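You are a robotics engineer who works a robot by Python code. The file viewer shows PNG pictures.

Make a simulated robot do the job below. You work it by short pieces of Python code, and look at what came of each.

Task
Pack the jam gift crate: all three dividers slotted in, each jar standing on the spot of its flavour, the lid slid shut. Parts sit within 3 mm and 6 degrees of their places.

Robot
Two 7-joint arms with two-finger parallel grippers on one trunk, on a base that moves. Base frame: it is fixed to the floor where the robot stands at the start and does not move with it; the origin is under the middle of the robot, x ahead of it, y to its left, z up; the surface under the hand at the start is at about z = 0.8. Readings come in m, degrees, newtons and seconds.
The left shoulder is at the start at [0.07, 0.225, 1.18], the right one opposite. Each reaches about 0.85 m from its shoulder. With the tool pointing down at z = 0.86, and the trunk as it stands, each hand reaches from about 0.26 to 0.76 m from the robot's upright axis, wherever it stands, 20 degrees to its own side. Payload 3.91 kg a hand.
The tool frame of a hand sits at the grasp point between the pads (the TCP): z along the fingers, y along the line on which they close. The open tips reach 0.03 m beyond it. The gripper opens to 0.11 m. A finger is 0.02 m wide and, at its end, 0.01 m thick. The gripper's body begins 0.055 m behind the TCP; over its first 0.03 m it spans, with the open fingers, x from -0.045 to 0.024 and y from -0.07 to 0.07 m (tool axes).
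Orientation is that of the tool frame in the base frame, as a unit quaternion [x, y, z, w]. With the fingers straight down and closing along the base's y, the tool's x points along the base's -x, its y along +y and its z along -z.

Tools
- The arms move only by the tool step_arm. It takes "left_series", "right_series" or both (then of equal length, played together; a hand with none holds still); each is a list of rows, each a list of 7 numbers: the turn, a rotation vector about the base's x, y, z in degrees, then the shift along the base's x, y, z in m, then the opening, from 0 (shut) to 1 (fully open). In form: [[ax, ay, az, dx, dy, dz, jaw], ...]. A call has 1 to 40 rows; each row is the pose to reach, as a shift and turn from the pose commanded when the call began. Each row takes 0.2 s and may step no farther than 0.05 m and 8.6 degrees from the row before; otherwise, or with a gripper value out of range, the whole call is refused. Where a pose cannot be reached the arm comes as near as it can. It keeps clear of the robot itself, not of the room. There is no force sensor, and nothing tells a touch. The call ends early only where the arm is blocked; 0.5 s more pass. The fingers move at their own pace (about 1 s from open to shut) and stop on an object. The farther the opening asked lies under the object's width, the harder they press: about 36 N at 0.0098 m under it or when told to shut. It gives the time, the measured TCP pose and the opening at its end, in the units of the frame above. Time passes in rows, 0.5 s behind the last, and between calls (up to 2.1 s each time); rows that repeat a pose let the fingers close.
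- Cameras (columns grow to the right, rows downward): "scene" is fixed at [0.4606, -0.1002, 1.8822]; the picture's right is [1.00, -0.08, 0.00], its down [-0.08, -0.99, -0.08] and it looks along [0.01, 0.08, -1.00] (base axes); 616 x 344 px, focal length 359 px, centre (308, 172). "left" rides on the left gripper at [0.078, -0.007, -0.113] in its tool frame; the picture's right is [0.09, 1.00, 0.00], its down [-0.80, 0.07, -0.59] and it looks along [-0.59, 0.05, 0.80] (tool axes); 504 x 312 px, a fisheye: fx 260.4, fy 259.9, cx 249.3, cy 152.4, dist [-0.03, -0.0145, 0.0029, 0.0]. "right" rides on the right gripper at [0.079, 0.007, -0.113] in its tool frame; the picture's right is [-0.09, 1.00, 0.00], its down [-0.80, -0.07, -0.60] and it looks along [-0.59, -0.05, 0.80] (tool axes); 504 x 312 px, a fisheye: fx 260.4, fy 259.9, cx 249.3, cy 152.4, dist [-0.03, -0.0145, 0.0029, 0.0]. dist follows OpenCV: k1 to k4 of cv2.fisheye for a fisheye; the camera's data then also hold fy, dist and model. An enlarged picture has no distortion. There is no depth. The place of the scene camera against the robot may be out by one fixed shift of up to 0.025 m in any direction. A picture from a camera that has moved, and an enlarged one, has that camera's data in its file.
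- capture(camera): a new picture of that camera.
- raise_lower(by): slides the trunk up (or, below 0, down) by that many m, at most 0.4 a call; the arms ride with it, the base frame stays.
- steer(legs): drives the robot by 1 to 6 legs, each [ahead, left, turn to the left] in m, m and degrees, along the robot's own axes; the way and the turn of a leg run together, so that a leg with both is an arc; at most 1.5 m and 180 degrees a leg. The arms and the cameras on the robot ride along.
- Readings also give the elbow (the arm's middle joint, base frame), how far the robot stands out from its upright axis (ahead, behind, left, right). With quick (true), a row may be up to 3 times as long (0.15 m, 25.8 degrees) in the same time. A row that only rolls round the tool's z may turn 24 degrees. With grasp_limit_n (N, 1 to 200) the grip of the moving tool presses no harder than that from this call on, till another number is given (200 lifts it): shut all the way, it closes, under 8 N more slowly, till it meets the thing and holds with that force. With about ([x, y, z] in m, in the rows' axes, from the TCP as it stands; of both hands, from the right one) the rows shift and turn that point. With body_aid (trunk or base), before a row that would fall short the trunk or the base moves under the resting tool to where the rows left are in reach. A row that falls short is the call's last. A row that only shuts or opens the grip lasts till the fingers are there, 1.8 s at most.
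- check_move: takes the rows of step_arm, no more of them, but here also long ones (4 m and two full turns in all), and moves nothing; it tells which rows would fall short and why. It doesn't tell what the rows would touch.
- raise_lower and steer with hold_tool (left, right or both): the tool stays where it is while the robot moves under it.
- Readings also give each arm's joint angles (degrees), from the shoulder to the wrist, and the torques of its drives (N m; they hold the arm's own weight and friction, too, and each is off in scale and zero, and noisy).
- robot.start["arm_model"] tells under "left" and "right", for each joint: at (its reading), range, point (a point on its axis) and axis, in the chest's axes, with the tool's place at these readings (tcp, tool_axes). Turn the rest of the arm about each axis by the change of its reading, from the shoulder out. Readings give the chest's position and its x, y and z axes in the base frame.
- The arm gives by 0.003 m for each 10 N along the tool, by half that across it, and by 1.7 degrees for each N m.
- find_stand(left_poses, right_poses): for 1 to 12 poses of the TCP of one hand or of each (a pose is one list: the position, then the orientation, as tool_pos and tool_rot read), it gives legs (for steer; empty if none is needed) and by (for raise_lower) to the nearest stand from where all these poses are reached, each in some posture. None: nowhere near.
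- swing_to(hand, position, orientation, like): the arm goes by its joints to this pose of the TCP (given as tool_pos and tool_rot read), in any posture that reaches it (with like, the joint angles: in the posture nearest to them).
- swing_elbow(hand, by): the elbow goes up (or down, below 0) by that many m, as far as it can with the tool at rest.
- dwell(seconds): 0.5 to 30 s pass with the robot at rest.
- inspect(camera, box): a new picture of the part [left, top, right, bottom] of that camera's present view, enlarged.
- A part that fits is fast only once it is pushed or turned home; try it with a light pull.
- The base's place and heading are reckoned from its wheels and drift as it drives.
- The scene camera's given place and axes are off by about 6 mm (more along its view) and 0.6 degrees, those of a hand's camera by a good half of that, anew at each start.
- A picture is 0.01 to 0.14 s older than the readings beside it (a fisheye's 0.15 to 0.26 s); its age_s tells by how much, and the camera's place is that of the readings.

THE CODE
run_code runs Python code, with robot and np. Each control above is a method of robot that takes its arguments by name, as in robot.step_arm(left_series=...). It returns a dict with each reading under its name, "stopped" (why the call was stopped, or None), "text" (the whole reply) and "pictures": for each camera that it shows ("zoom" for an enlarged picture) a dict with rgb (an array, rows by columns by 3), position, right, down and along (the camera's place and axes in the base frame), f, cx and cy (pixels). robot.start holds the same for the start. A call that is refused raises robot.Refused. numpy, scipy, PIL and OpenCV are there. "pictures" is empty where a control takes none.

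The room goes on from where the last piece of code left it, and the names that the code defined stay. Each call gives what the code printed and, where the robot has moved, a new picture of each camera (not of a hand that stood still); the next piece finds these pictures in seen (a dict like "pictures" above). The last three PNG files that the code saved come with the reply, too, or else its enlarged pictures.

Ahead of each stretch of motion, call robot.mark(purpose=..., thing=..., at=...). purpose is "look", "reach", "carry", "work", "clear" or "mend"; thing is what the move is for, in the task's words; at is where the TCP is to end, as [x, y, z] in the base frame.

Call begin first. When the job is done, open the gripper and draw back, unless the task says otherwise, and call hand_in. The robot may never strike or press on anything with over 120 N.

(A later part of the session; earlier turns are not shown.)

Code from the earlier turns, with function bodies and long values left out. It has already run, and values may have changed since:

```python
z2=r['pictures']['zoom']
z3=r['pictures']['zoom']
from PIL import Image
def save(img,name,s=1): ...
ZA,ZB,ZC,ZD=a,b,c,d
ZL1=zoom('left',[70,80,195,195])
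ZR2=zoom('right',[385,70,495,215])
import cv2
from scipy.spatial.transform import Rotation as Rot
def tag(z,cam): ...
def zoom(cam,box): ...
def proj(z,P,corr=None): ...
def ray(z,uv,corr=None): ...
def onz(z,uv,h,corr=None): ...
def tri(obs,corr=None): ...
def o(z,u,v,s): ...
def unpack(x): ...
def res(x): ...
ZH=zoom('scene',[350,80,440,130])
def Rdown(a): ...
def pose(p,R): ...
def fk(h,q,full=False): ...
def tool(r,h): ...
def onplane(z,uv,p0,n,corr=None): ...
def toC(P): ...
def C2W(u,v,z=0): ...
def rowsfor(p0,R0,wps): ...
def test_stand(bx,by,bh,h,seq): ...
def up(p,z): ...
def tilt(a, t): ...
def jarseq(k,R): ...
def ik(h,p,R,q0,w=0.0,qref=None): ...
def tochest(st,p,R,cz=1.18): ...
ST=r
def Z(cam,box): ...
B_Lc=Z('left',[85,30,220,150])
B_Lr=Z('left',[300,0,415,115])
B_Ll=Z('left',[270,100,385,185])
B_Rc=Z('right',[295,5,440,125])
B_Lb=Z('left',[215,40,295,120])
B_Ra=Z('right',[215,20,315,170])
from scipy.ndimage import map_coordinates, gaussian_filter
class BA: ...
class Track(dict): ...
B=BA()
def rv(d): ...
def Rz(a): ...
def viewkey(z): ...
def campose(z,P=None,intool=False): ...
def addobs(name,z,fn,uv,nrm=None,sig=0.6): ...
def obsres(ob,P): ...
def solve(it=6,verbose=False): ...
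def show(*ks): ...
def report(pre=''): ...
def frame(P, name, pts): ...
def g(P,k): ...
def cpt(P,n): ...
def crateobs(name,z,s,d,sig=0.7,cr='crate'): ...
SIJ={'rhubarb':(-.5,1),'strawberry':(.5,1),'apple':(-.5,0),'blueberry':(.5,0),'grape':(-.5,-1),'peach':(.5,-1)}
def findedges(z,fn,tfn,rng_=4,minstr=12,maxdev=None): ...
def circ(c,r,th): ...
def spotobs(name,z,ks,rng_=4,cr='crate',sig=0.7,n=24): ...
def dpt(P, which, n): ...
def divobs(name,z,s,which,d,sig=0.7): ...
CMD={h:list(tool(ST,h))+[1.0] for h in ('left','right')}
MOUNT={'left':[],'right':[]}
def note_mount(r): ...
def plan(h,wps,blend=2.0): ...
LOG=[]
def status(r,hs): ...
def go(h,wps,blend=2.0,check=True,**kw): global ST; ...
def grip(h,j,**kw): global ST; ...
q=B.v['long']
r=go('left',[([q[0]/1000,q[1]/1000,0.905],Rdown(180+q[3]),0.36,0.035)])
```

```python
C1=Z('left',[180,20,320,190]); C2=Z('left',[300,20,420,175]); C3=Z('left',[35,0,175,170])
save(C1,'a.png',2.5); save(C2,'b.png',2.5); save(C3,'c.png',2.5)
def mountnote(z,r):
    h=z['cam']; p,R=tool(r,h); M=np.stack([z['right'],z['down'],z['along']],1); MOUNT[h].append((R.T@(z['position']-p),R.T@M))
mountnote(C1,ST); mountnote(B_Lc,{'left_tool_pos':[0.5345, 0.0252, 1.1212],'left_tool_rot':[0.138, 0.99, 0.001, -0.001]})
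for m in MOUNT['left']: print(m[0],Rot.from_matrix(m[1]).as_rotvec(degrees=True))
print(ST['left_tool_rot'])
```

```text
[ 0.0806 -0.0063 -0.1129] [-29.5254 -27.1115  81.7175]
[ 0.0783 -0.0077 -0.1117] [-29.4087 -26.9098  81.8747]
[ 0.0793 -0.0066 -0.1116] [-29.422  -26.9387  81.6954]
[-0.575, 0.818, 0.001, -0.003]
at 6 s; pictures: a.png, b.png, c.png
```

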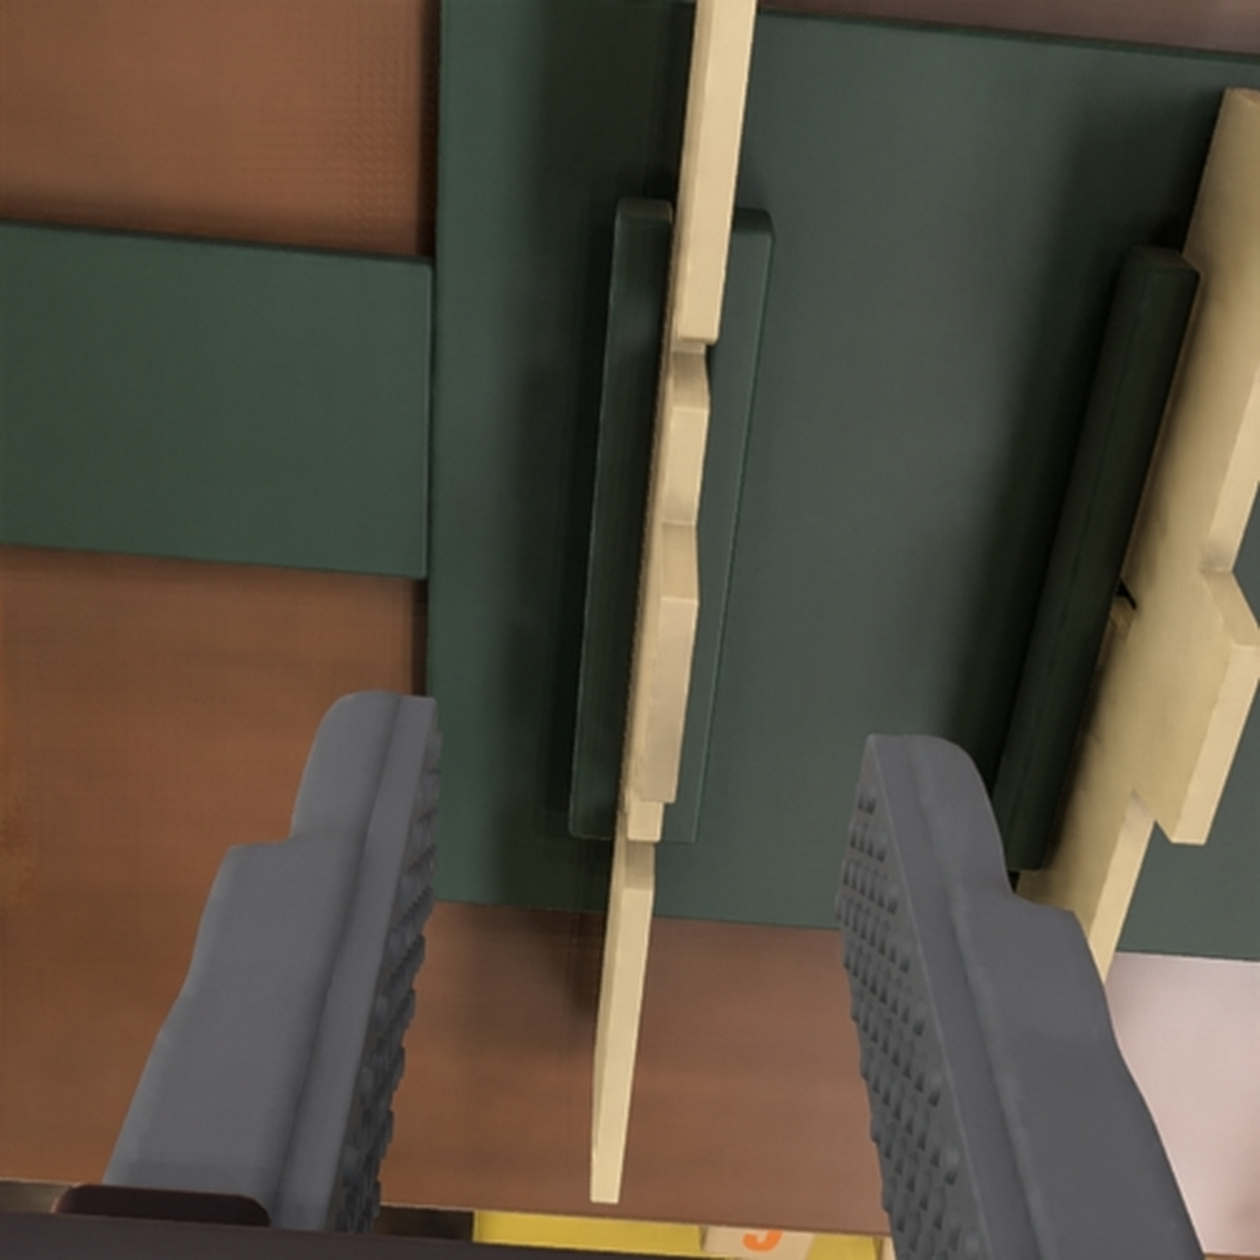

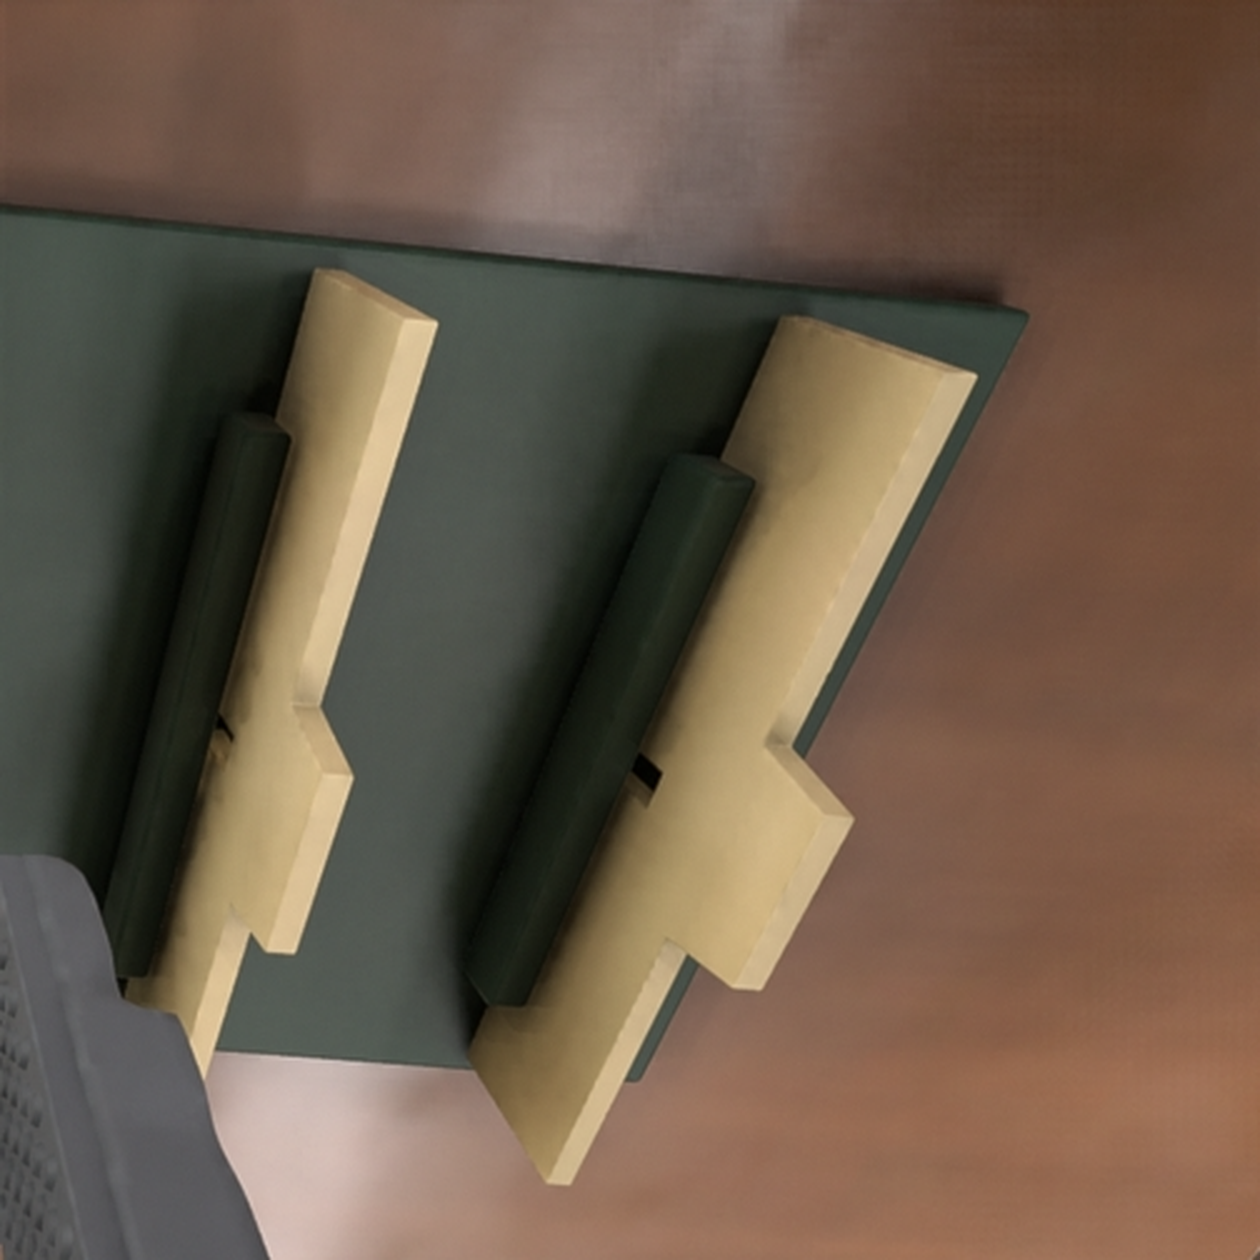

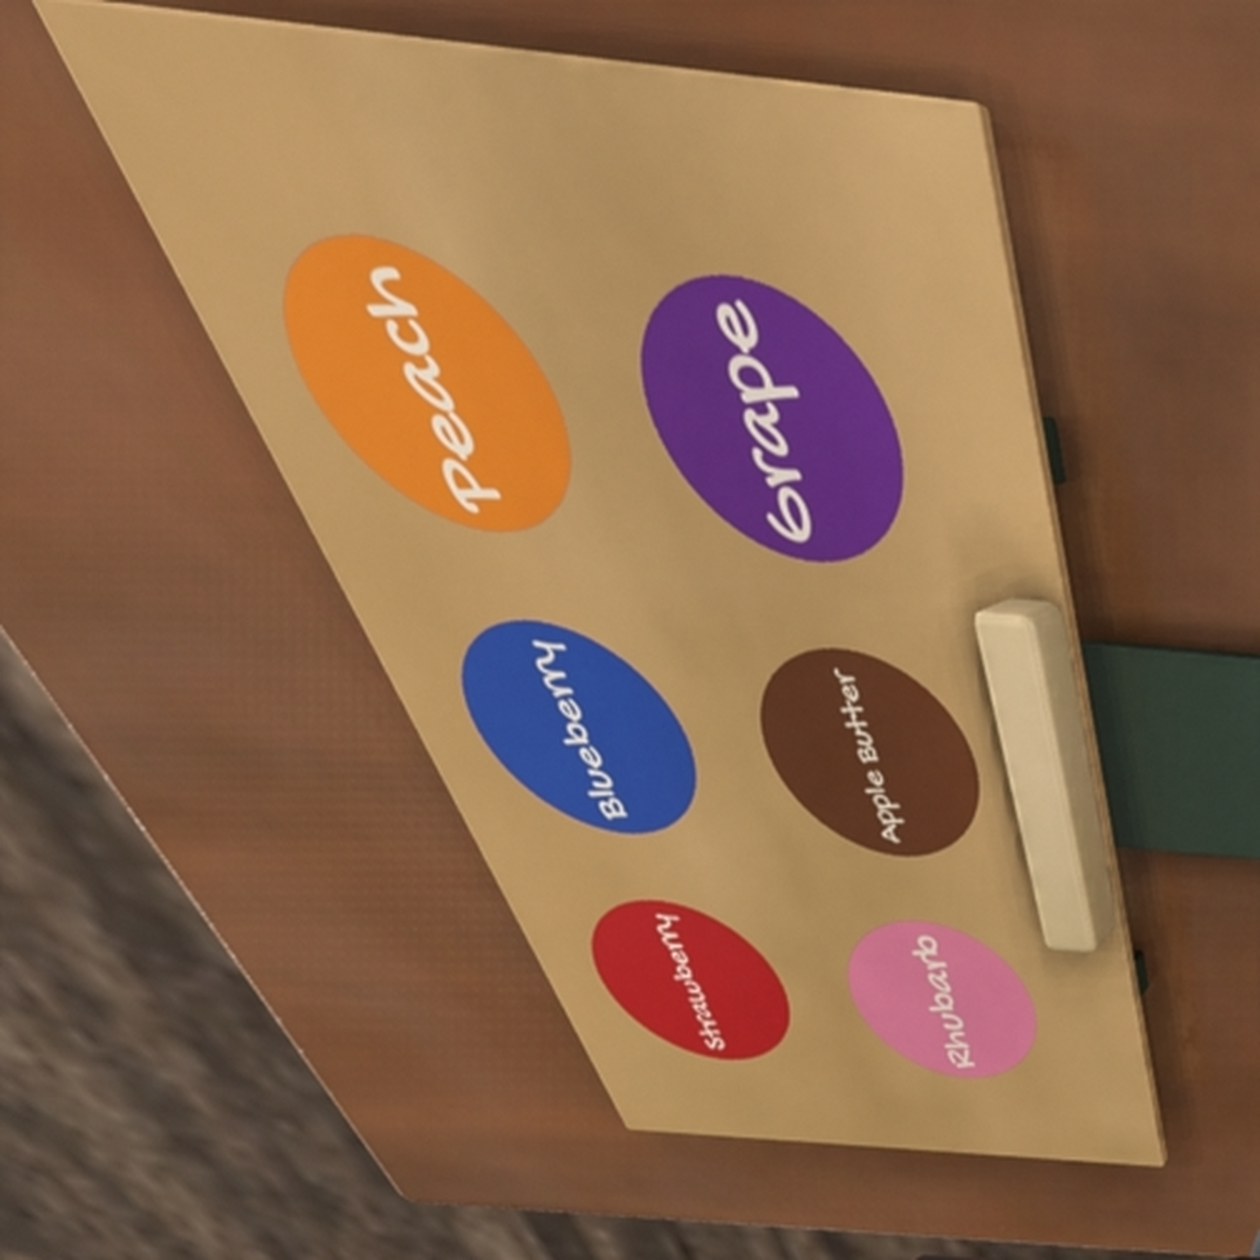

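```python
divobs('dl2',C1,2.5,'long',dict(tabRf=(660,598),tabRn=(697,601),tabLf=(641,800),tabLn=(675,802),topLf=(591,1201),topLn=(618,1203),tbbRf=(662,521),tbbRn=(696,524)))
divobs('d22',C2,2.5,'s2',dict(topRf=(404,319),topRn=(439,322),botRf=(315,268),botRn=(343,270),tabRf=(324,774),tabRn=(354,776),tabLf=(268,952),tabLn=(295,954),tbbRf=(295,705),tbbRn=(322,707)))
divobs('d12',C2,2.5,'s1',dict(topRf=(943,371),topRn=(978,375),botRf=(783,316),tabRf=(823,815),tabRn=(855,818),tabLf=(733,988),tabLn=(761,990),topLf=(548,1184),topLn=(571,1186),tbbRf=(765,742),tbbRn=(791,745)))
# lid: origin at top-face centre
B.add('lid',[782,146,813,-20],[20,20,20,5])
for k,v in dict(la=61,lb=92,lp=50,lr=18,lu=0,lt=3,hu=-55,hh=20,hl=30,ht=5).items(): B.add(k,v,6)
def lpt(P,n):
    G=lambda k:P[k][0]; s={'R':-1,'L':1}[n[0]]; x={'n':-1,'f':1}[n[1]]
    return [G('hu')+x*G('ht'),s*G('hl'),G('hh')] if n.endswith('h') else [x*G('la'),s*G('lb'),-G('lt') if n.endswith('b') else 0]
def lidobs(name,z,s,d,sig=0.7,fr='lid'):
    ks=list(d); addobs(name,z,lambda P:frame(P,fr,[lpt(P,k) for k in ks]),np.array([d[k] for k in ks])/s,None,sig)
lidobs('l2',C3,2.5,dict(Rn=(978,102),Ln=(1162,1166),Lf=(628,1129),Rnb=(988,107)))
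lidobs('l2h',C3,2.5,dict(Rfh=(974,612),Rnh=(1029,616),Lfh=(1048,950),Lnh=(1096,953)),1.5)
lidobs('l1',B_Ll,2.5,dict(Rn=(202,406),Rf=(67,891),Ln=(1108,538)))
lidobs('l1h',B_Ll,2.5,dict(Rnh=(528,492),Rfh=(516,531)),1.5)
lidobs('l0',z3,1,dict(Rn=(214,262),Ln=(272,43),Lf=(419,82),Rf=(363,302)))
lidobs('l0h',ZH,2,dict(Lnh=(565,196),Lfh=(607,207),Rfh=(537,462),Rnh=(496,451)),1.5)
lidobs('lr',B_Rc,2.5,dict(Rn=(1194,837),Rf=(990,1165)))
lidobs('lr0',ZR2,2.5,dict(Rn=(189,745),Ln=(533,828),Lf=(334,997)))
def lspot(P,k,th,fr='lid',rr=1): return frame(P,fr,circ([g(P,'lu')+SIJ[k][0]*g(P,'lp'),SIJ[k][1]*g(P,'lp'),0],g(P,'lr')*rr,th))
for k,uv in dict(rhubarb=(752,166),strawberry=(976,226),apple=(695,384),blueberry=(920,445),grape=(637,603)).items():
    addobs('lsc'+k,ZH,lambda P,k=k:lspot(P,k,np.zeros(1),rr=0),np.array(uv)/2)
solve()
def lspotobs(name,z,ks,rng_=4,fr='lid',sig=0.7):
    th=np.linspace(0,2*np.pi,24,endpoint=False)
    for k in ks:
        mk=lambda th,k=k:(lambda P:lspot(P,k,th,fr))
        uv,nn,ok,prof=findedges(z,mk(th),mk(th+.01),rng_)
        if ok.sum()>4: addobs(name+k,z,mk(th[ok]),uv[ok],nn[ok],sig)
for rep in (5,2):
    lspotobs('lsH',ZH,SIJ,rep); lspotobs('lsC',C3,SIJ,rep); lspotobs('lsB',B_Ll,['grape','peach','blueberry'],rep); solve()
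# fingers, in the tool frame
MP={'left':np.array([0.0787,-0.0068,-0.1125]),'right':np.array([0.0787,0.0068,-0.1127])}
MR={h:Rot.from_matrix([m[1] for m in MOUNT[h]]).mean().as_matrix() for h in MOUNT}
def toolpose(z,P=None):
    P=B.v if P is None else P; h=z['cam']; R,p=campose(z,P); c=P['c_'+h]
    Rn=R@rv(c[3:]).T; pn=p-Rn@c[:3]/1000; Rt=Rn@MR[h].T
    return pn-Rt@MP[h],Rt
def intool(z,P,pts):
    p,R=toolpose(z,P); return p+np.asarray(pts,float)@R.T/1000
B.add('fw',9.5,0.7); B.add('fz',29,1.0)
def fingerobs(name,z,s,w,d,sig=1.2):
    ks=list(d); addobs(name,z,lambda P:intool(z,P,[[k[0]*g(P,'fw'),k[1]*w*500,g(P,'fz')] for k in ks]),np.array([d[k] for k in ks])/s,None,sig)
fingerobs('f1',C1,2.5,0.0399,{(1,-1):(436,699),(1,1):(869,734),(-1,1):(835,915),(-1,-1):(434,880)})
fingerobs('f2',B_Ll,2.5,0.1098,{(1,1):(668,398),(-1,1):(594,632)})
fingerobs('f3',B_Lc,2.5,0.1098,{(1,-1):(885,842),(-1,-1):(905,1025)})
fingerobs('f4',ZD,2.5,0.1099,{(1,1):(500,581),(-1,1):(479,755)})
fingerobs('f5',B_Rc,2.5,0.1099,{(1,1):(202,1014),(-1,1):(186,1148)})
solve(); show(); report('d'); report('l'); report('f')
p,R=toolpose(C1); print(p,R.T@(B.v['long'][:3]/1000-p)*1000, np.degrees(np.arctan2(R[1,1],R[0,1])))
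```

```text
c_scene [ 2.98  9.65 -7.22 -0.04 -0.33 -0.2 ] +- [1.33 1.27 1.3  0.06 0.07 0.07]
c_left [-0.71 -1.55 -4.56  0.21 -0.43 -0.12] +- [0.23 0.55 0.75 0.06 0.07 0.07]
c_right [ 2.35 -1.09 -2.71 -0.05 -0.03 -0.23] +- [0.3  0.59 0.95 0.08 0.09 0.08]
ep0 [-2.28 -0.43 -0.11] +- [0.54 0.53 0.07]
crate [ 571.19 -157.47  803.58  -25.48] +- [0.44 0.35 1.04 0.07]
a [64.02] +- [0.11]
ai [58.38] +- [0.23]
b [97.8] +- [0.13]
bi [88.11] +- [0.13]
zc [80.08] +- [0.2]
zw [75.22] +- [0.29]
zl [69.2] +- [0.37]
zb [-5.68] +- [0.36]
hw [32.78] +- [0.3]
uc [-49.91] +- [0.13]
pitch [60.1] +- [0.08]
rs [21.92] +- [0.03]
bg [92.94] +- [0.25]
zr [78.] +- [5.]
ar [63.8] +- [5.]
n_right_0.3361_-0.2935_1.2339 [-0.02  0.    0.31  0.05 -0.03  0.01] +- [0.36 0.36 0.35 0.06 0.07 0.07]
n_left_0.2906_0.0568_1.2335 [ 0.   -0.01  0.26 -0.05 -0.02 -0.01] +- [0.36 0.36 0.3  0.06 0.06 0.06]
n_left_0.4566_0.0403_1.2330 [ 0.58  0.65 -0.23  0.01  0.08  0.01] +- [0.31 0.31 0.27 0.05 0.06 0.05]
n_right_0.4042_-0.3078_1.2350 [-0.26 -0.32 -0.56 -0.07  0.06  0.01] +- [0.36 0.35 0.35 0.06 0.07 0.07]
long [633.93 200.33 802.96 -19.91] +- [0.37 0.41 1.08 0.1 ]
s2 [577.42 220.79 803.07 -19.75] +- [0.35 0.4  1.07 0.12]
s1 [520.93 241.37 802.93 -19.85] +- [0.37 0.42 1.07 0.11]
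Ll [86.92] +- [0.17]
Ls [56.9] +- [0.11]
dt [1.85] +- [0.03]
dh [33.79] +- [0.23]
th [49.65] +- [0.23]
tw [12.] +- [0.05]
zrack [800.] +- [20.]
n_left_0.6178_0.1242_1.0167 [-0.3  -0.31  0.2   0.07  0.02  0.01] +- [0.35 0.32 0.31 0.06 0.06 0.05]
lid [778.49 137.69 816.13 -19.92] +- [0.48 0.45 1.06 0.08]
la [60.85] +- [0.16]
lb [92.2] +- [0.18]
lp [51.31] +- [0.08]
lr [18.76] +- [0.03]
lu [5.26] +- [0.14]
lt [3.4] +- [0.62]
hu [-55.83] +- [0.32]
hh [12.56] +- [0.6]
hl [29.87] +- [0.22]
ht [4.51] +- [0.22]
fw [9.48] +- [0.1]
fz [29.77] +- [0.87]
dl1 20 rms 0.33 max 0.75
d21 20 rms 0.32 max 0.71
d11 20 rms 0.44 max 0.92
dl0 18 rms 0.59 max 1.14
d20 14 rms 0.53 max 1.40
d10 6 rms 0.43 max 0.60
dlr 10 rms 0.36 max 0.70
d2r 6 rms 0.34 max 0.62
d1r 6 rms 0.67 max 1.12
dls 2 rms 0.20 max 0.22
d2s 2 rms 0.87 max 1.10
d1s 2 rms 0.49 max 0.63
dlh 6 rms 1.23 max 2.82
dl2 16 rms 2.52 max 6.98
d22 20 rms 1.95 max 5.49
d12 22 rms 2.21 max 6.65
l2 8 rms 0.46 max 0.87
l2h 8 rms 0.35 max 0.75
l1 6 rms 1.01 max 1.76
l1h 4 rms 1.40 max 2.14
l0 8 rms 0.63 max 1.18
l0h 8 rms 0.92 max 1.49
lr 4 rms 1.46 max 2.52
lr0 6 rms 0.83 max 1.58
lscrhubarb 2 rms 0.19 max 0.24
lscstrawberry 2 rms 0.19 max 0.25
lscapple 2 rms 0.28 max 0.37
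lscblueberry 2 rms 0.07 max 0.09
lscgrape 2 rms 0.67 max 0.88
lsHrhubarb 24 rms 0.19 max 0.38
lsHstrawberry 24 rms 0.23 max 0.43
lsHapple 24 rms 0.16 max 0.40
lsHblueberry 24 rms 0.11 max 0.24
lsHgrape 21 rms 0.29 max 0.47
lsHpeach 13 rms 0.24 max 0.37
lsCrhubarb 24 rms 0.19 max 0.32
lsCstrawberry 24 rms 0.18 max 0.26
lsCapple 24 rms 0.18 max 0.31
lsCblueberry 24 rms 0.16 max 0.29
lsCgrape 24 rms 0.12 max 0.27
lsCpeach 24 rms 0.13 max 0.25
lsBgrape 24 rms 0.15 max 0.29
lsBpeach 24 rms 0.18 max 0.31
lsBblueberry 24 rms 0.16 max 0.31
f1 8 rms 2.04 max 4.42
f2 4 rms 0.94 max 1.28
f3 4 rms 0.73 max 0.84
f4 4 rms 0.82 max 1.46
f5 4 rms 0.64 max 0.81
[0.637  0.1999 0.904 ] [  0.1864   2.3986 101.0829] 160.13939878869434
at 6 s; pictures: none, as the robot has not moved
```

```python
for nm in ('dl2','d22','d12','f1'):
    ob=B.obs[nm]; print(nm,'\n',np.round(np.c_[ob[2]*2.5,(obsres(ob,B.v)*ob[4]).reshape(-1,2)],1))
print(C1['f'],C2['f'],C3['f'])
```

```text
dl2 
 [[ 660.   598.     1.2   -0.9]
 [ 697.   601.     0.7   -0.9]
 [ 641.   800.     0.1    0.1]
 [ 675.   802.    -0.2    0.3]
 [ 591.  1201.     0.4    0.1]
 [ 618.  1203.    -0.2   -0. ]
 [ 662.   521.    -0.6    7. ]
 [ 696.   524.    -0.9    6.9]]
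d22 
 [[404.  319.    0.4  -0.3]
 [439.  322.   -0.1  -0.2]
 [315.  268.    0.1  -0. ]
 [343.  270.    0.6   0.3]
 [324.  774.   -0.   -0.7]
 [354.  776.    0.5  -0.4]
 [268.  952.   -0.3  -0.1]
 [295.  954.    0.5  -0.1]
 [295.  705.   -3.2   5.3]
 [322.  707.   -2.3   5.5]]
d12 
 [[ 943.   371.     1.1    0.6]
 [ 978.   375.     0.2    0.3]
 [ 783.   316.    -0.3   -0.2]
 [ 823.   815.     1.    -0.2]
 [ 855.   818.     0.3   -0.4]
 [ 733.   988.     0.2   -0. ]
 [ 761.   990.     0.3    0. ]
 [ 548.  1184.    -0.1   -0.3]
 [ 571.  1186.     0.2   -0.5]
 [ 765.   742.    -3.5    6.7]
 [ 791.   745.    -2.6    6.4]]
f1 
 [[436.  699.    1.1   0.4]
 [869.  734.   -1.9   0.4]
 [835.  915.   -1.   -4.4]
 [434.  880.    0.2  -2.8]]
687.2 622.7 433.0
at 6 s; pictures: none, as the robot has not moved
```

```python
B.add('tb',14,3)
def dpt(P,which,n):
    Lh=g(P,'Ll' if which.startswith('long') else 'Ls'); s={'R':-1,'L':1}[n[3]]; x={'n':-1,'f':1,'c':0}[n[4]]*g(P,'dt')
    return {'top':[x,s*Lh,g(P,'dh')],'bot':[x,s*Lh,0],'tab':[x,s*g(P,'tw'),g(P,'th')],'tbb':[x,s*g(P,'tb'),g(P,'dh')]}[n[:3]]
fingerobs('f1',C1,2.5,0.0399,{(1,-1):(436,699),(1,1):(869,734)})
solve(); show('c_left','c_right','crate','long','s2','s1','tb','tw','th','dh','dt','Ll','Ls','fw','fz','bi','ai','pitch'); report('d'); report('f')
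p,R=toolpose(C1); print(p,R.T@(B.v['long'][:3]/1000-p)*1000, np.degrees(np.arctan2(R[1,1],R[0,1])),R[:,2])
```

```text
c_left [-0.72 -1.4  -4.58  0.22 -0.42 -0.13] +- [0.23 0.55 0.75 0.06 0.07 0.07]
c_right [ 2.34 -1.08 -2.61 -0.06 -0.02 -0.24] +- [0.3  0.59 0.96 0.08 0.09 0.08]
crate [ 571.29 -157.4   803.65  -25.47] +- [0.45 0.36 1.04 0.07]
long [634.01 200.48 802.93 -19.87] +- [0.37 0.41 1.08 0.1 ]
s2 [577.45 220.91 803.15 -19.74] +- [0.35 0.41 1.07 0.12]
s1 [520.93 241.45 802.94 -19.83] +- [0.37 0.42 1.07 0.11]
tb [14.07] +- [0.11]
tw [11.93] +- [0.05]
th [49.62] +- [0.23]
dh [33.81] +- [0.23]
dt [1.84] +- [0.03]
Ll [86.93] +- [0.17]
Ls [56.95] +- [0.11]
fw [9.37] +- [0.1]
fz [29.78] +- [0.87]
bi [88.11] +- [0.13]
ai [58.37] +- [0.23]
pitch [60.1] +- [0.08]
dl1 20 rms 0.32 max 0.72
d21 20 rms 0.35 max 0.90
d11 20 rms 0.44 max 0.84
dl0 18 rms 0.59 max 1.16
d20 14 rms 0.55 max 1.46
d10 6 rms 0.41 max 0.68
dlr 10 rms 0.37 max 0.74
d2r 6 rms 0.36 max 0.63
d1r 6 rms 0.68 max 1.16
dls 2 rms 0.22 max 0.24
d2s 2 rms 0.95 max 1.24
d1s 2 rms 0.51 max 0.63
dlh 6 rms 1.29 max 2.99
dl2 16 rms 0.36 max 0.94
d22 20 rms 0.46 max 1.35
d12 22 rms 0.39 max 1.02
f1 4 rms 1.18 max 2.07
f2 4 rms 0.59 max 1.01
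f3 4 rms 1.09 max 1.89
f4 4 rms 0.52 max 0.92
f5 4 rms 0.47 max 0.61
[0.637  0.1998 0.904 ] [ -0.015    2.3824 101.0733] 160.13840097350447 [-0.0077 -0.0018 -1.    ]
at 6 s; pictures: none, as the robot has not moved
```

```python
st=(0.1647,0.0645,-16)
pw=[0.45,-0.42,1.08]; Rw=Rdown(109.5)
q,e=ik('right',*tochest(st,pw,Rw),np.array([125,56,-128,113,-75,15,107.])); print(q,e)
robot.mark(purpose='reach',thing='apple butter jar',at=pw)
r=robot.swing_to(hand='right',position=pw,orientation=pose(pw,Rw)[3:],like=[float(v) for v in q]); ST=r
CMD['right']=[np.array(pw),Rw,1.0]; print(r['text']); status(r,['left','right'])
```

```text
[ 157.4864   59.7222 -147.      108.087   -84.       27.4217   89.3103] 36.22491756866522
time: 8.4
left_tool_pos: [0.636, 0.1994, 0.9054]
left_tool_rot: [-0.575, 0.818, 0.002, -0.003]
left_grip_width: 0.0399
left_joint angles: [120.6, 55.1, -129.6, 117.1, -70.1, 9.2, -126.4]
left_joint torques: [13.28, -3.68, 6.23, -1.07, 0.09, 0.02, 0.01]
left_elbow: [0.514, 0.4457, 1.2666]
right_tool_pos: [0.4491, -0.4208, 1.0803]
right_tool_rot: [-0.171, 0.985, 0.001, -0.001]
right_grip_width: 0.1099
right_joint angles: [-6.3, 135.5, 7.7, 111.4, -68.8, 41.0, 89.7]
right_joint torques: [9.97, 8.55, 5.61, -5.02, -0.09, -0.05, 0.13]
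right_elbow: [0.1524, -0.3827, 1.3924]
trunk travel left (down, up): [-0.675, 0.265]
robot x, y, heading: [0.1647, 0.0645, -16.0]
stands out: [0.479, 0.265, 0.541, 0.512]
chest position: [0.1639, 0.0628, 1.181]
chest axes: [[0.9622, -0.2724, -0.0033], [0.2724, 0.9622, 0.0002], [0.0032, -0.0011, 1.0]]
left pos [0.636  0.1994 0.9054] err mm [-1.2 -0.2  0.4] rot err [-0.01  0.41  0.18] w 0.0399 q [120.6, 55.1, -129.6, 117.1, -70.1, 9.2, -126.4] tq [13.28, -3.68, 6.23, -1.07, 0.09, 0.02, 0.01]
right pos [ 0.4491 -0.4208  1.0803] err mm [-0.9 -0.8  0.3] rot err [0.09 0.13 0.2 ] w 0.1099 q [-6.3, 135.5, 7.7, 111.4, -68.8, 41.0, 89.7] tq [9.97, 8.55, 5.61, -5.02, -0.09, -0.05, 0.13]
t 8.4 stopped None chest [0.1639, 0.0628, 1.181]
at 8 s; pictures: scene, right
```

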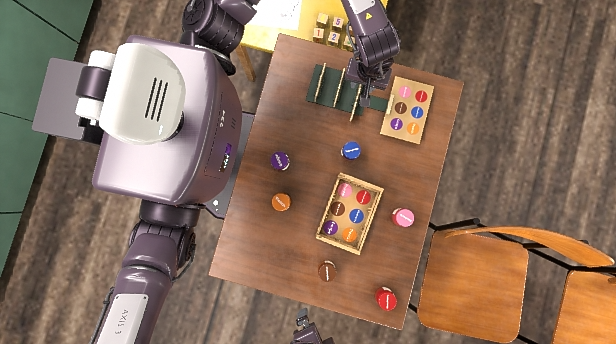

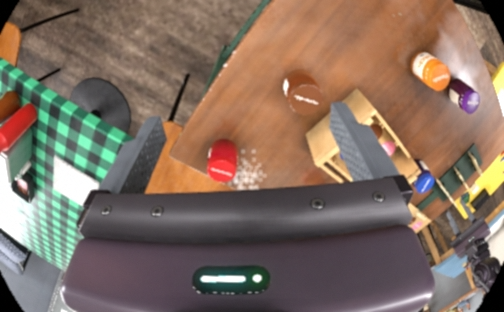

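```python
robot.mark(purpose='reach',thing='long divider',at=[0.6345,0.2004,0.858])
r=go('left',[([0.6346,0.2003,0.858],Rdown(160.0),None,0.02)],blend=1.5)
r=grip('left',0.0)
D1=Z('left',[180,20,320,190]); save(D1,'a.png',2.5)
```

```text
4 rows
left pos [0.6327 0.2009 0.8576] err mm [-1.9  0.6 -0.4] rot err [-0.01  0.41  0.21] w 0.0399 q [111.5, 55.1, -128.4, 115.1, -66.3, 2.8, -127.6] tq [13.34, -2.88, 6.49, 0.12, 0.17, -0.09, 0.07]
t 9.7 stopped None chest [0.1639, 0.0627, 1.1814]
left pos [0.6323 0.2    0.8577] err mm [-2.3 -0.3 -0.3] rot err [-0.04  0.25  0.21] w 0.0034 q [111.6, 55.1, -128.3, 115.1, -66.4, 2.8, -127.5] tq [13.32, -2.22, 5.8, 0.63, -0.11, 0.2, 0.01]
t 10.6 stopped None chest [0.1643, 0.0626, 1.1814]
at 11 s; pictures: scene, left, a.png
```

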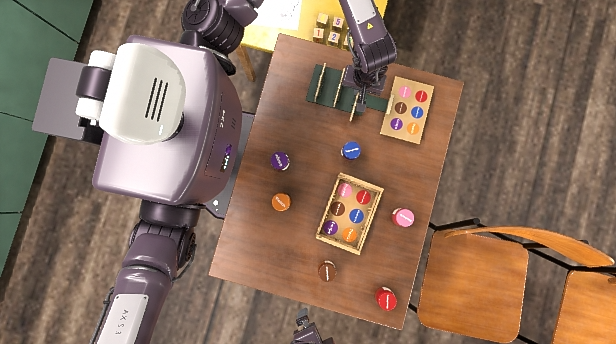

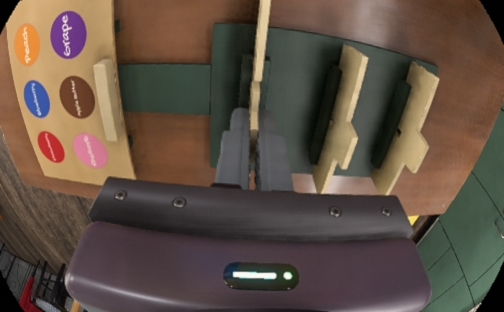

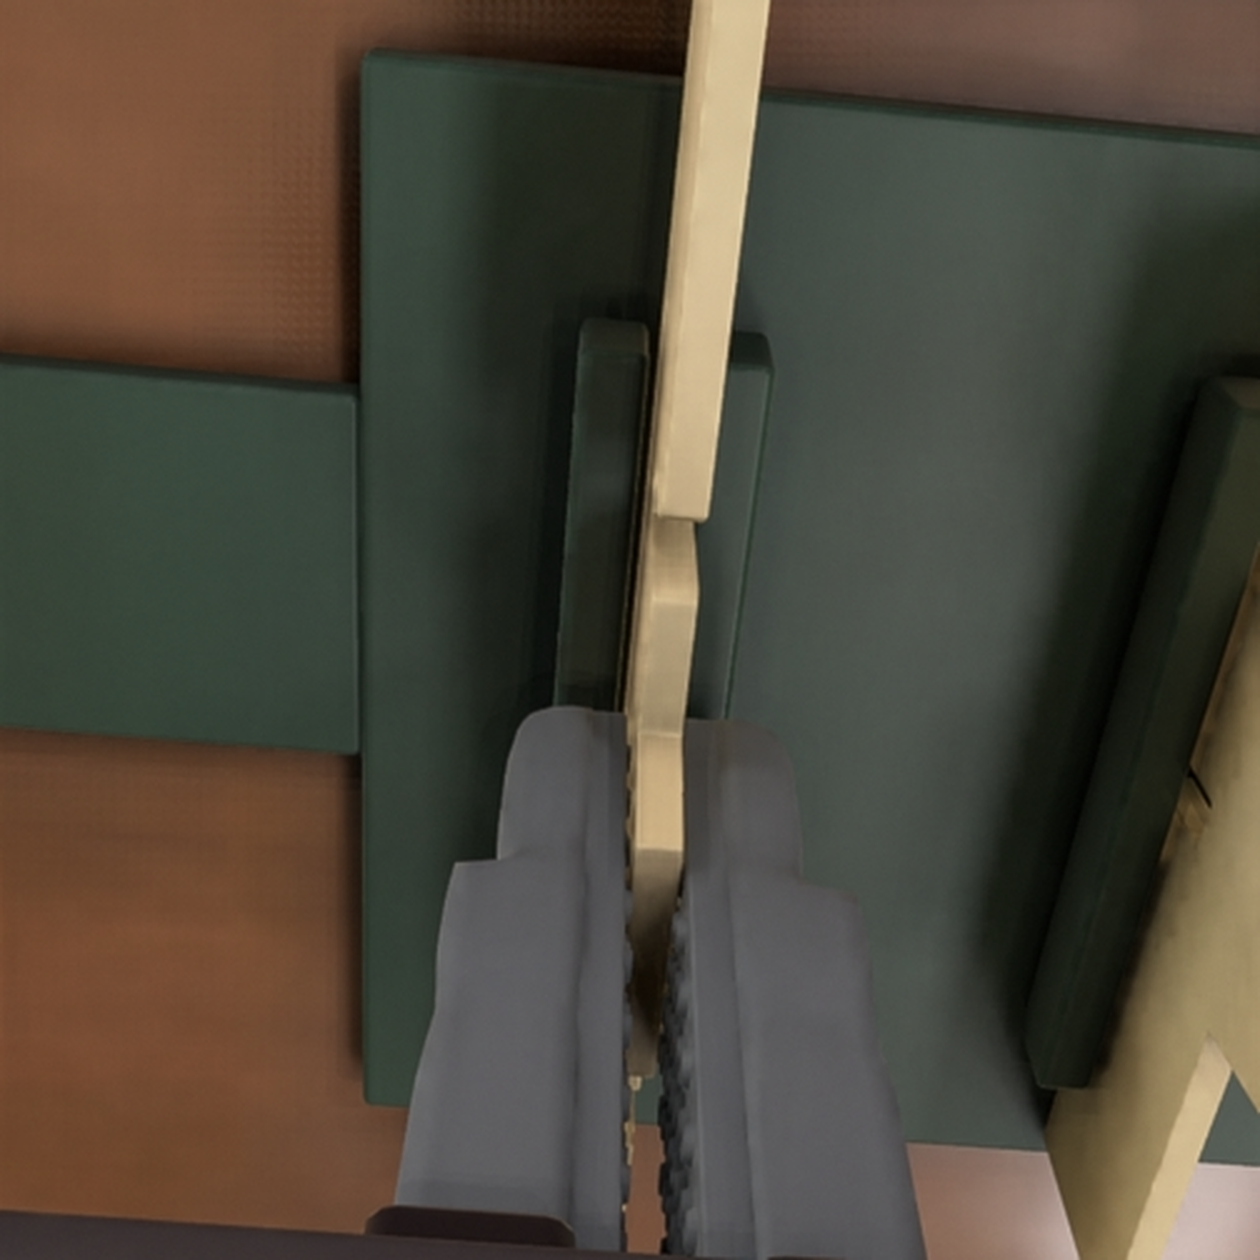

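```python
D2=Z('left',[305,30,440,200]); D3=Z('left',[20,0,160,185])
def obsres(ob,P):
    z,fn,uv,nrm,sig=ob
    if z is None: return np.ravel(fn(P)/sig)
    d=proj(z,np.atleast_2d(fn(P)),P)-uv
    return (d.ravel() if nrm is None else (d*nrm).sum(1))/sig
def regview(z): B.add(viewkey(z),[0]*6,np.r_[[.5]*3,[.08]*3])
def overlay(z,name,segs=(),pts=(),s=2.5,col=(0,255,0)):
    im=cv2.resize(z['rgb'].astype(np.uint8),None,fx=s,fy=s,interpolation=cv2.INTER_CUBIC).copy()
    for sg in segs:
        sg=np.asarray(sg); X=np.vstack([np.linspace(a,b,8) for a,b in zip(sg[:-1],sg[1:])]) if len(sg)<10 else sg
        uv=proj(z,X)*s-0.5; cv2.polylines(im,[np.round(np.clip(uv,-5000,5000)*16).astype(np.int32)],False,col,1,cv2.LINE_AA,4)
    for p in pts: cv2.circle(im,tuple(np.round((np.array(p)*s-0.5)*16).astype(int)),32,(255,0,0),-1,cv2.LINE_AA,4)
    if name: Image.fromarray(im).save(name)
    return im
def lineobs(name,z,fn,segs,n=8,rng_=3,sig=0.7,minstr=12,mask=None):
    """fn(P,localpts)->world; segs(P)-> list of (A,B) local"""
    ts=(np.arange(n)+.5)/n
    def pts(P,dt=0): return np.vstack([np.array(a)+(np.array(b,float)-a)*(ts[:,None]+dt) for a,b in segs(P)])
    uv,nn,ok,_=findedges(z,lambda P:fn(P,pts(P)),lambda P:fn(P,pts(P,.01)),rng_,minstr)
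    if mask is not None: ok&=mask(uv)
    if ok.sum(): addobs(name,z,lambda P:fn(P,pts(P)[ok]),uv[ok],nn[ok],sig)
    return uv[ok]
def divsegs(P,which):
    Lh=g(P,'Ll' if which.startswith('long') else 'Ls'); t=g(P,'dt'); dh,th,tw,tb=[g(P,k) for k in('dh','th','tw','tb')]; S=[]
    for x in (-t,t):
        S+=[([x,-Lh,dh],[x,-tb-2,dh]),([x,tb+2,dh],[x,Lh,dh]),([x,-tw,th],[x,tw,th])]
    return S
def divoutline(P,which):
    Lh=g(P,'Ll' if which.startswith('long') else 'Ls'); t=g(P,'dt'); dh,th,tw,tb=[g(P,k) for k in('dh','th','tw','tb')]
    prof=[(-Lh,0),(-Lh,dh),(-tb,dh),(-tw,th),(tw,th),(tb,dh),(Lh,dh),(Lh,0),(-Lh,0)]
    return [np.array([[x,y,z] for y,z in prof]) for x in(-t,t)]
regview(D1)
for rep in (8,3):
    lspotobs('lsD',D3,SIJ,rep); solve(3)
overlay(D2,'a.png',[frame(B.v,w,s_) for w in('s1','s2') for s_ in divoutline(B.v,w)])
overlay(D1,'b.png',[frame(B.v,w,s_) for w in('long',) for s_ in divoutline(B.v,w)])
show(viewkey(D1),'c_left','long'); report('lsD')
```

```text
n_left_0.6130_0.1240_0.9706 [ 0.62 -0.55 -0.23  0.06  0.01 -0.03] +- [0.3  0.3  0.33 0.06 0.06 0.06]
c_left [-0.83 -1.49 -4.68  0.19 -0.38 -0.14] +- [0.21 0.55 0.75 0.05 0.06 0.06]
long [633.7  200.65 803.14 -19.84] +- [0.32 0.37 1.05 0.1 ]
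lsDrhubarb 23 rms 0.16 max 0.29
lsDstrawberry 24 rms 0.19 max 0.24
lsDapple 24 rms 0.16 max 0.27
lsDblueberry 24 rms 0.18 max 0.32
lsDgrape 24 rms 0.14 max 0.27
lsDpeach 24 rms 0.11 max 0.21
at 11 s; pictures: a.png, b.png
```

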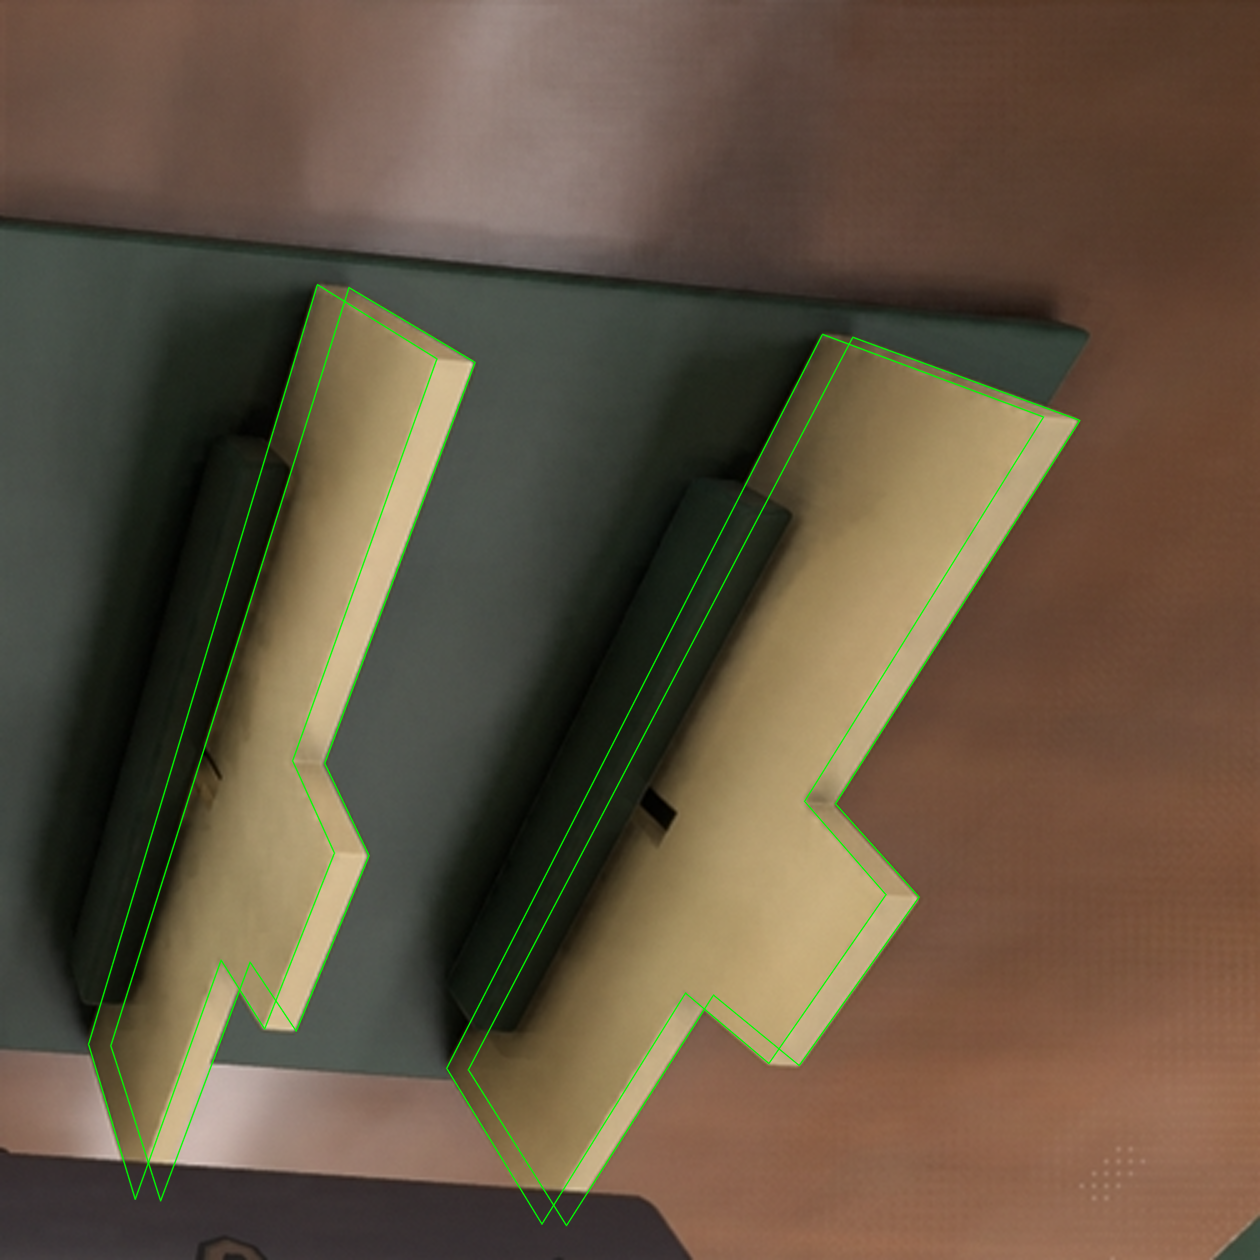

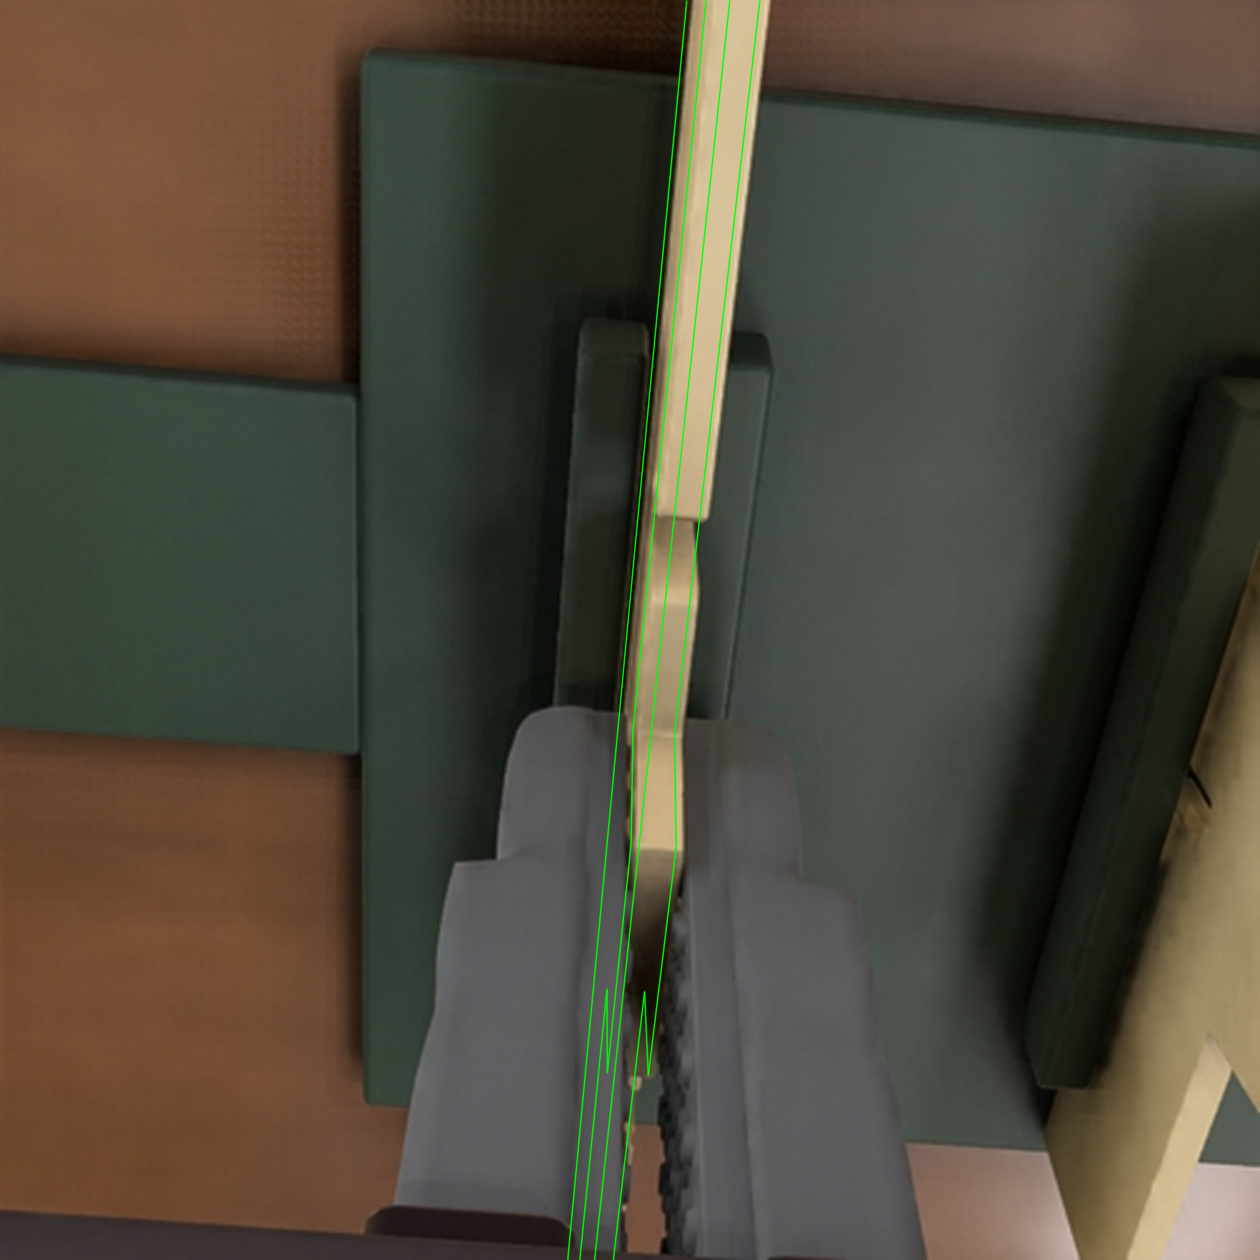

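```python
A0=np.array([[0,-1,0],[-1,0,0],[0,0,-1.]])  # part axes in the tool frame (columns)
def held(z,P,name,pts):
    q=P[name]; return intool(z,P,np.asarray(pts,float)@(rv(q[3:])@A0).T+q[:3])
def link(z,hname,wname,pts,sig):
    def f(P):
        d=(held(z,P,hname,pts)-frame(P,wname,pts))*1000; return d@Rz(P[wname][3])
    B.obs['link'+hname]=(None,f,None,None,np.array(sig))
def heldobs(name,z,s,hname,which,d,sig=0.8):
    ks=list(d); addobs(name,z,lambda P:held(z,P,hname,[dpt(P,which,k) for k in ks]),np.array([d[k] for k in ks])/s,None,sig)
B.add('Hlong',[0,0,55,0,0,0],[5,0.4,5,.2,1,.2])
link(D1,'Hlong','long',[[0,-87,0],[0,87,0]],[1.0,0.2,0.2])
heldobs('hl1',D1,2.5,'Hlong','long',dict(tabRf=(635,849),tabRn=(683,851),tbbRf=(638,733),tbbRn=(683,735)))
heldtop=lambda P:[([x,-72,g(P,'dh')],[x,-36,g(P,'dh')]) for x in(-g(P,'dt'),g(P,'dt'))]
solve(3)
for rep in (4,2): lineobs('hl1e',D1,lambda P,X:held(D1,P,'Hlong',X),heldtop,rng_=rep); solve(3)
fn=lambda P,X:frame(P,'s2',X)
lineobs('e2D',D2,lambda P,X:frame(P,'s2',X),lambda P:[s_ for s_ in divsegs(P,'s2') if s_[0][1]<10],rng_=2)
lineobs('e1D',D2,lambda P,X:frame(P,'s1',X),lambda P:[s_ for s_ in divsegs(P,'s1') if s_[0][1]<10],rng_=2)
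solve(); show('Hlong','long','crate','dt'); report('hl'); report('e')
def target(hname,Pw,Rw):
    """tool pose that puts the held part's origin at Pw (m) with axes Rw"""
    q=B.v[hname]; Rt=Rw@(rv(q[3:])@A0).T; return np.array(Pw)-Rt@q[:3]/1000,Rt
cr=B.v['crate']; pT,RT=target('Hlong',frame(B.v,'crate',[0,0,88]),Rz(cr[3])); print(pT,Rot.from_matrix(RT@Rdown(180+cr[3]).T).as_rotvec(degrees=True))
robot.mark(purpose='carry',thing='long divider',at=[float(v) for v in pT-[0,0,0.088]])
p0=CMD['left'][0]
r=go('left',[(p0+[0,0,0.03],None,None,0.018),(p0+[0,0,0.075],None,None,0.03),([0.615,0.09,0.975],None,None,0.04),(pT+[0.001,0.0,0.025],Rdown(180+cr[3]-0.15),None,0.04),(pT+[0.001,0,0],None,None,0.015)])
```

```text
Hlong [-1.74  0.23 54.2   0.06 -0.21  0.03] +- [0.28 0.17 0.97 0.18 0.1  0.11]
long [633.73 200.65 803.21 -19.84] +- [0.31 0.36 1.03 0.09]
crate [ 571.26 -157.23  803.7   -25.43] +- [0.43 0.34 1.   0.07]
dt [1.9] +- [0.02]
hl1 8 rms 0.45 max 0.83
hl1e 13 rms 0.45 max 1.02
e2D 32 rms 0.20 max 0.94
e1D 20 rms 0.16 max 0.40
[ 0.5709 -0.1588  0.9459] [-0.1614  0.1381  0.0276]
17 rows
left pos [ 0.5709 -0.1587  0.9467] err mm [-1.   0.1  0.8] rot err [-0.16  0.04  0.26] w 0.0034 q [112.1, -8.1, -111.2, 78.8, -69.8, 26.0, -101.9] tq [17.08, 3.59, 6.01, -3.31, 0.11, 0.01, 0.01]
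t 15.0 stopped None chest [0.1641, 0.0622, 1.1804]
at 15 s; pictures: scene, left
```

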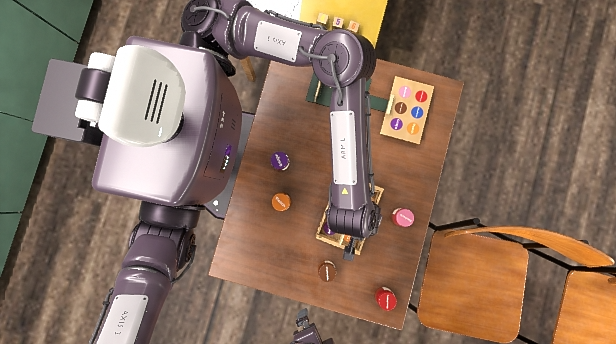

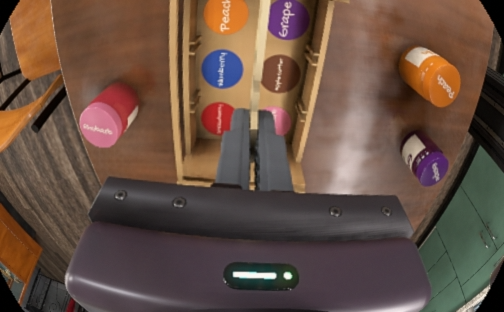

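```python
E1=Z('left',[160,0,345,190]); E2=Z('left',[370,30,480,200]); E3=Z('left',[60,60,160,165]); ER=Z('right',[280,55,430,205]); ER2=Z('right',[190,50,340,200]); ER3=Z('right',[400,35,495,130])
regview(E1)
for rep in (6,2):
    spotobs('sE',E1,['peach','grape','blueberry','apple'],rep); solve(3)
def crateoutline(P):
    a,ai,b,bi,zc,hw,uc,zr,ar=[g(P,k) for k in('a','ai','b','bi','zc','hw','uc','zr','ar')]; S=[]
    for s in(-1,1):
        S.append([[uc,s*b,zc],[a,s*b,zc],[a,s*bi,zc],[uc,s*bi,zc],[uc,s*b,zc]])
        S.append([[s*a,-bi,hw],[s*a,bi,hw],[s*ai,bi,hw],[s*ai,-bi,hw],[s*a,-bi,hw]])
    S.append([[ai,-bi,zr],[ai,bi,zr],[ar,bi,zr],[ar,-bi,zr]])
    return S
def inC(X,cr='crate'): q=B.v[cr]; return (np.asarray(X)*1000-q[:3])@Rz(q[3])
overlay(E1,'a.png',[frame(B.v,'crate',s_) for s_ in crateoutline(B.v)]+[held(E1,B.v,'Hlong',s_) for s_ in divoutline(B.v,'long')])
overlay(ER,'b.png',[frame(B.v,'crate',s_) for s_ in crateoutline(B.v)]+[held(E1,B.v,'Hlong',s_) for s_ in divoutline(B.v,'long')])
print(inC(held(E1,B.v,'Hlong',[[0,-87,0],[0,0,0],[0,87,0],[0,0,50]]))); show(viewkey(E1),'crate','c_left'); report('sE')
```

```text
[[ -0.2006 -88.6263  89.2739]
 [ -0.343   -1.6264  89.2536]
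 [ -0.4855  85.3735  89.2333]
 [ -0.3402  -1.6147 139.2536]]
n_left_0.5428_-0.2322_1.0604 [-0.19 -1.06 -0.23 -0.07 -0.01  0.04] +- [0.34 0.33 0.3  0.07 0.07 0.06]
crate [ 571.22 -156.72  804.32  -25.43] +- [0.34 0.29 0.97 0.06]
c_left [-0.83 -1.46 -4.75  0.2  -0.38 -0.16] +- [0.19 0.54 0.74 0.05 0.06 0.06]
sEpeach 21 rms 0.28 max 0.70
sEgrape 21 rms 0.48 max 1.47
sEblueberry 24 rms 0.23 max 0.43
sEapple 21 rms 0.39 max 1.39
at 15 s; pictures: a.png, b.png
```

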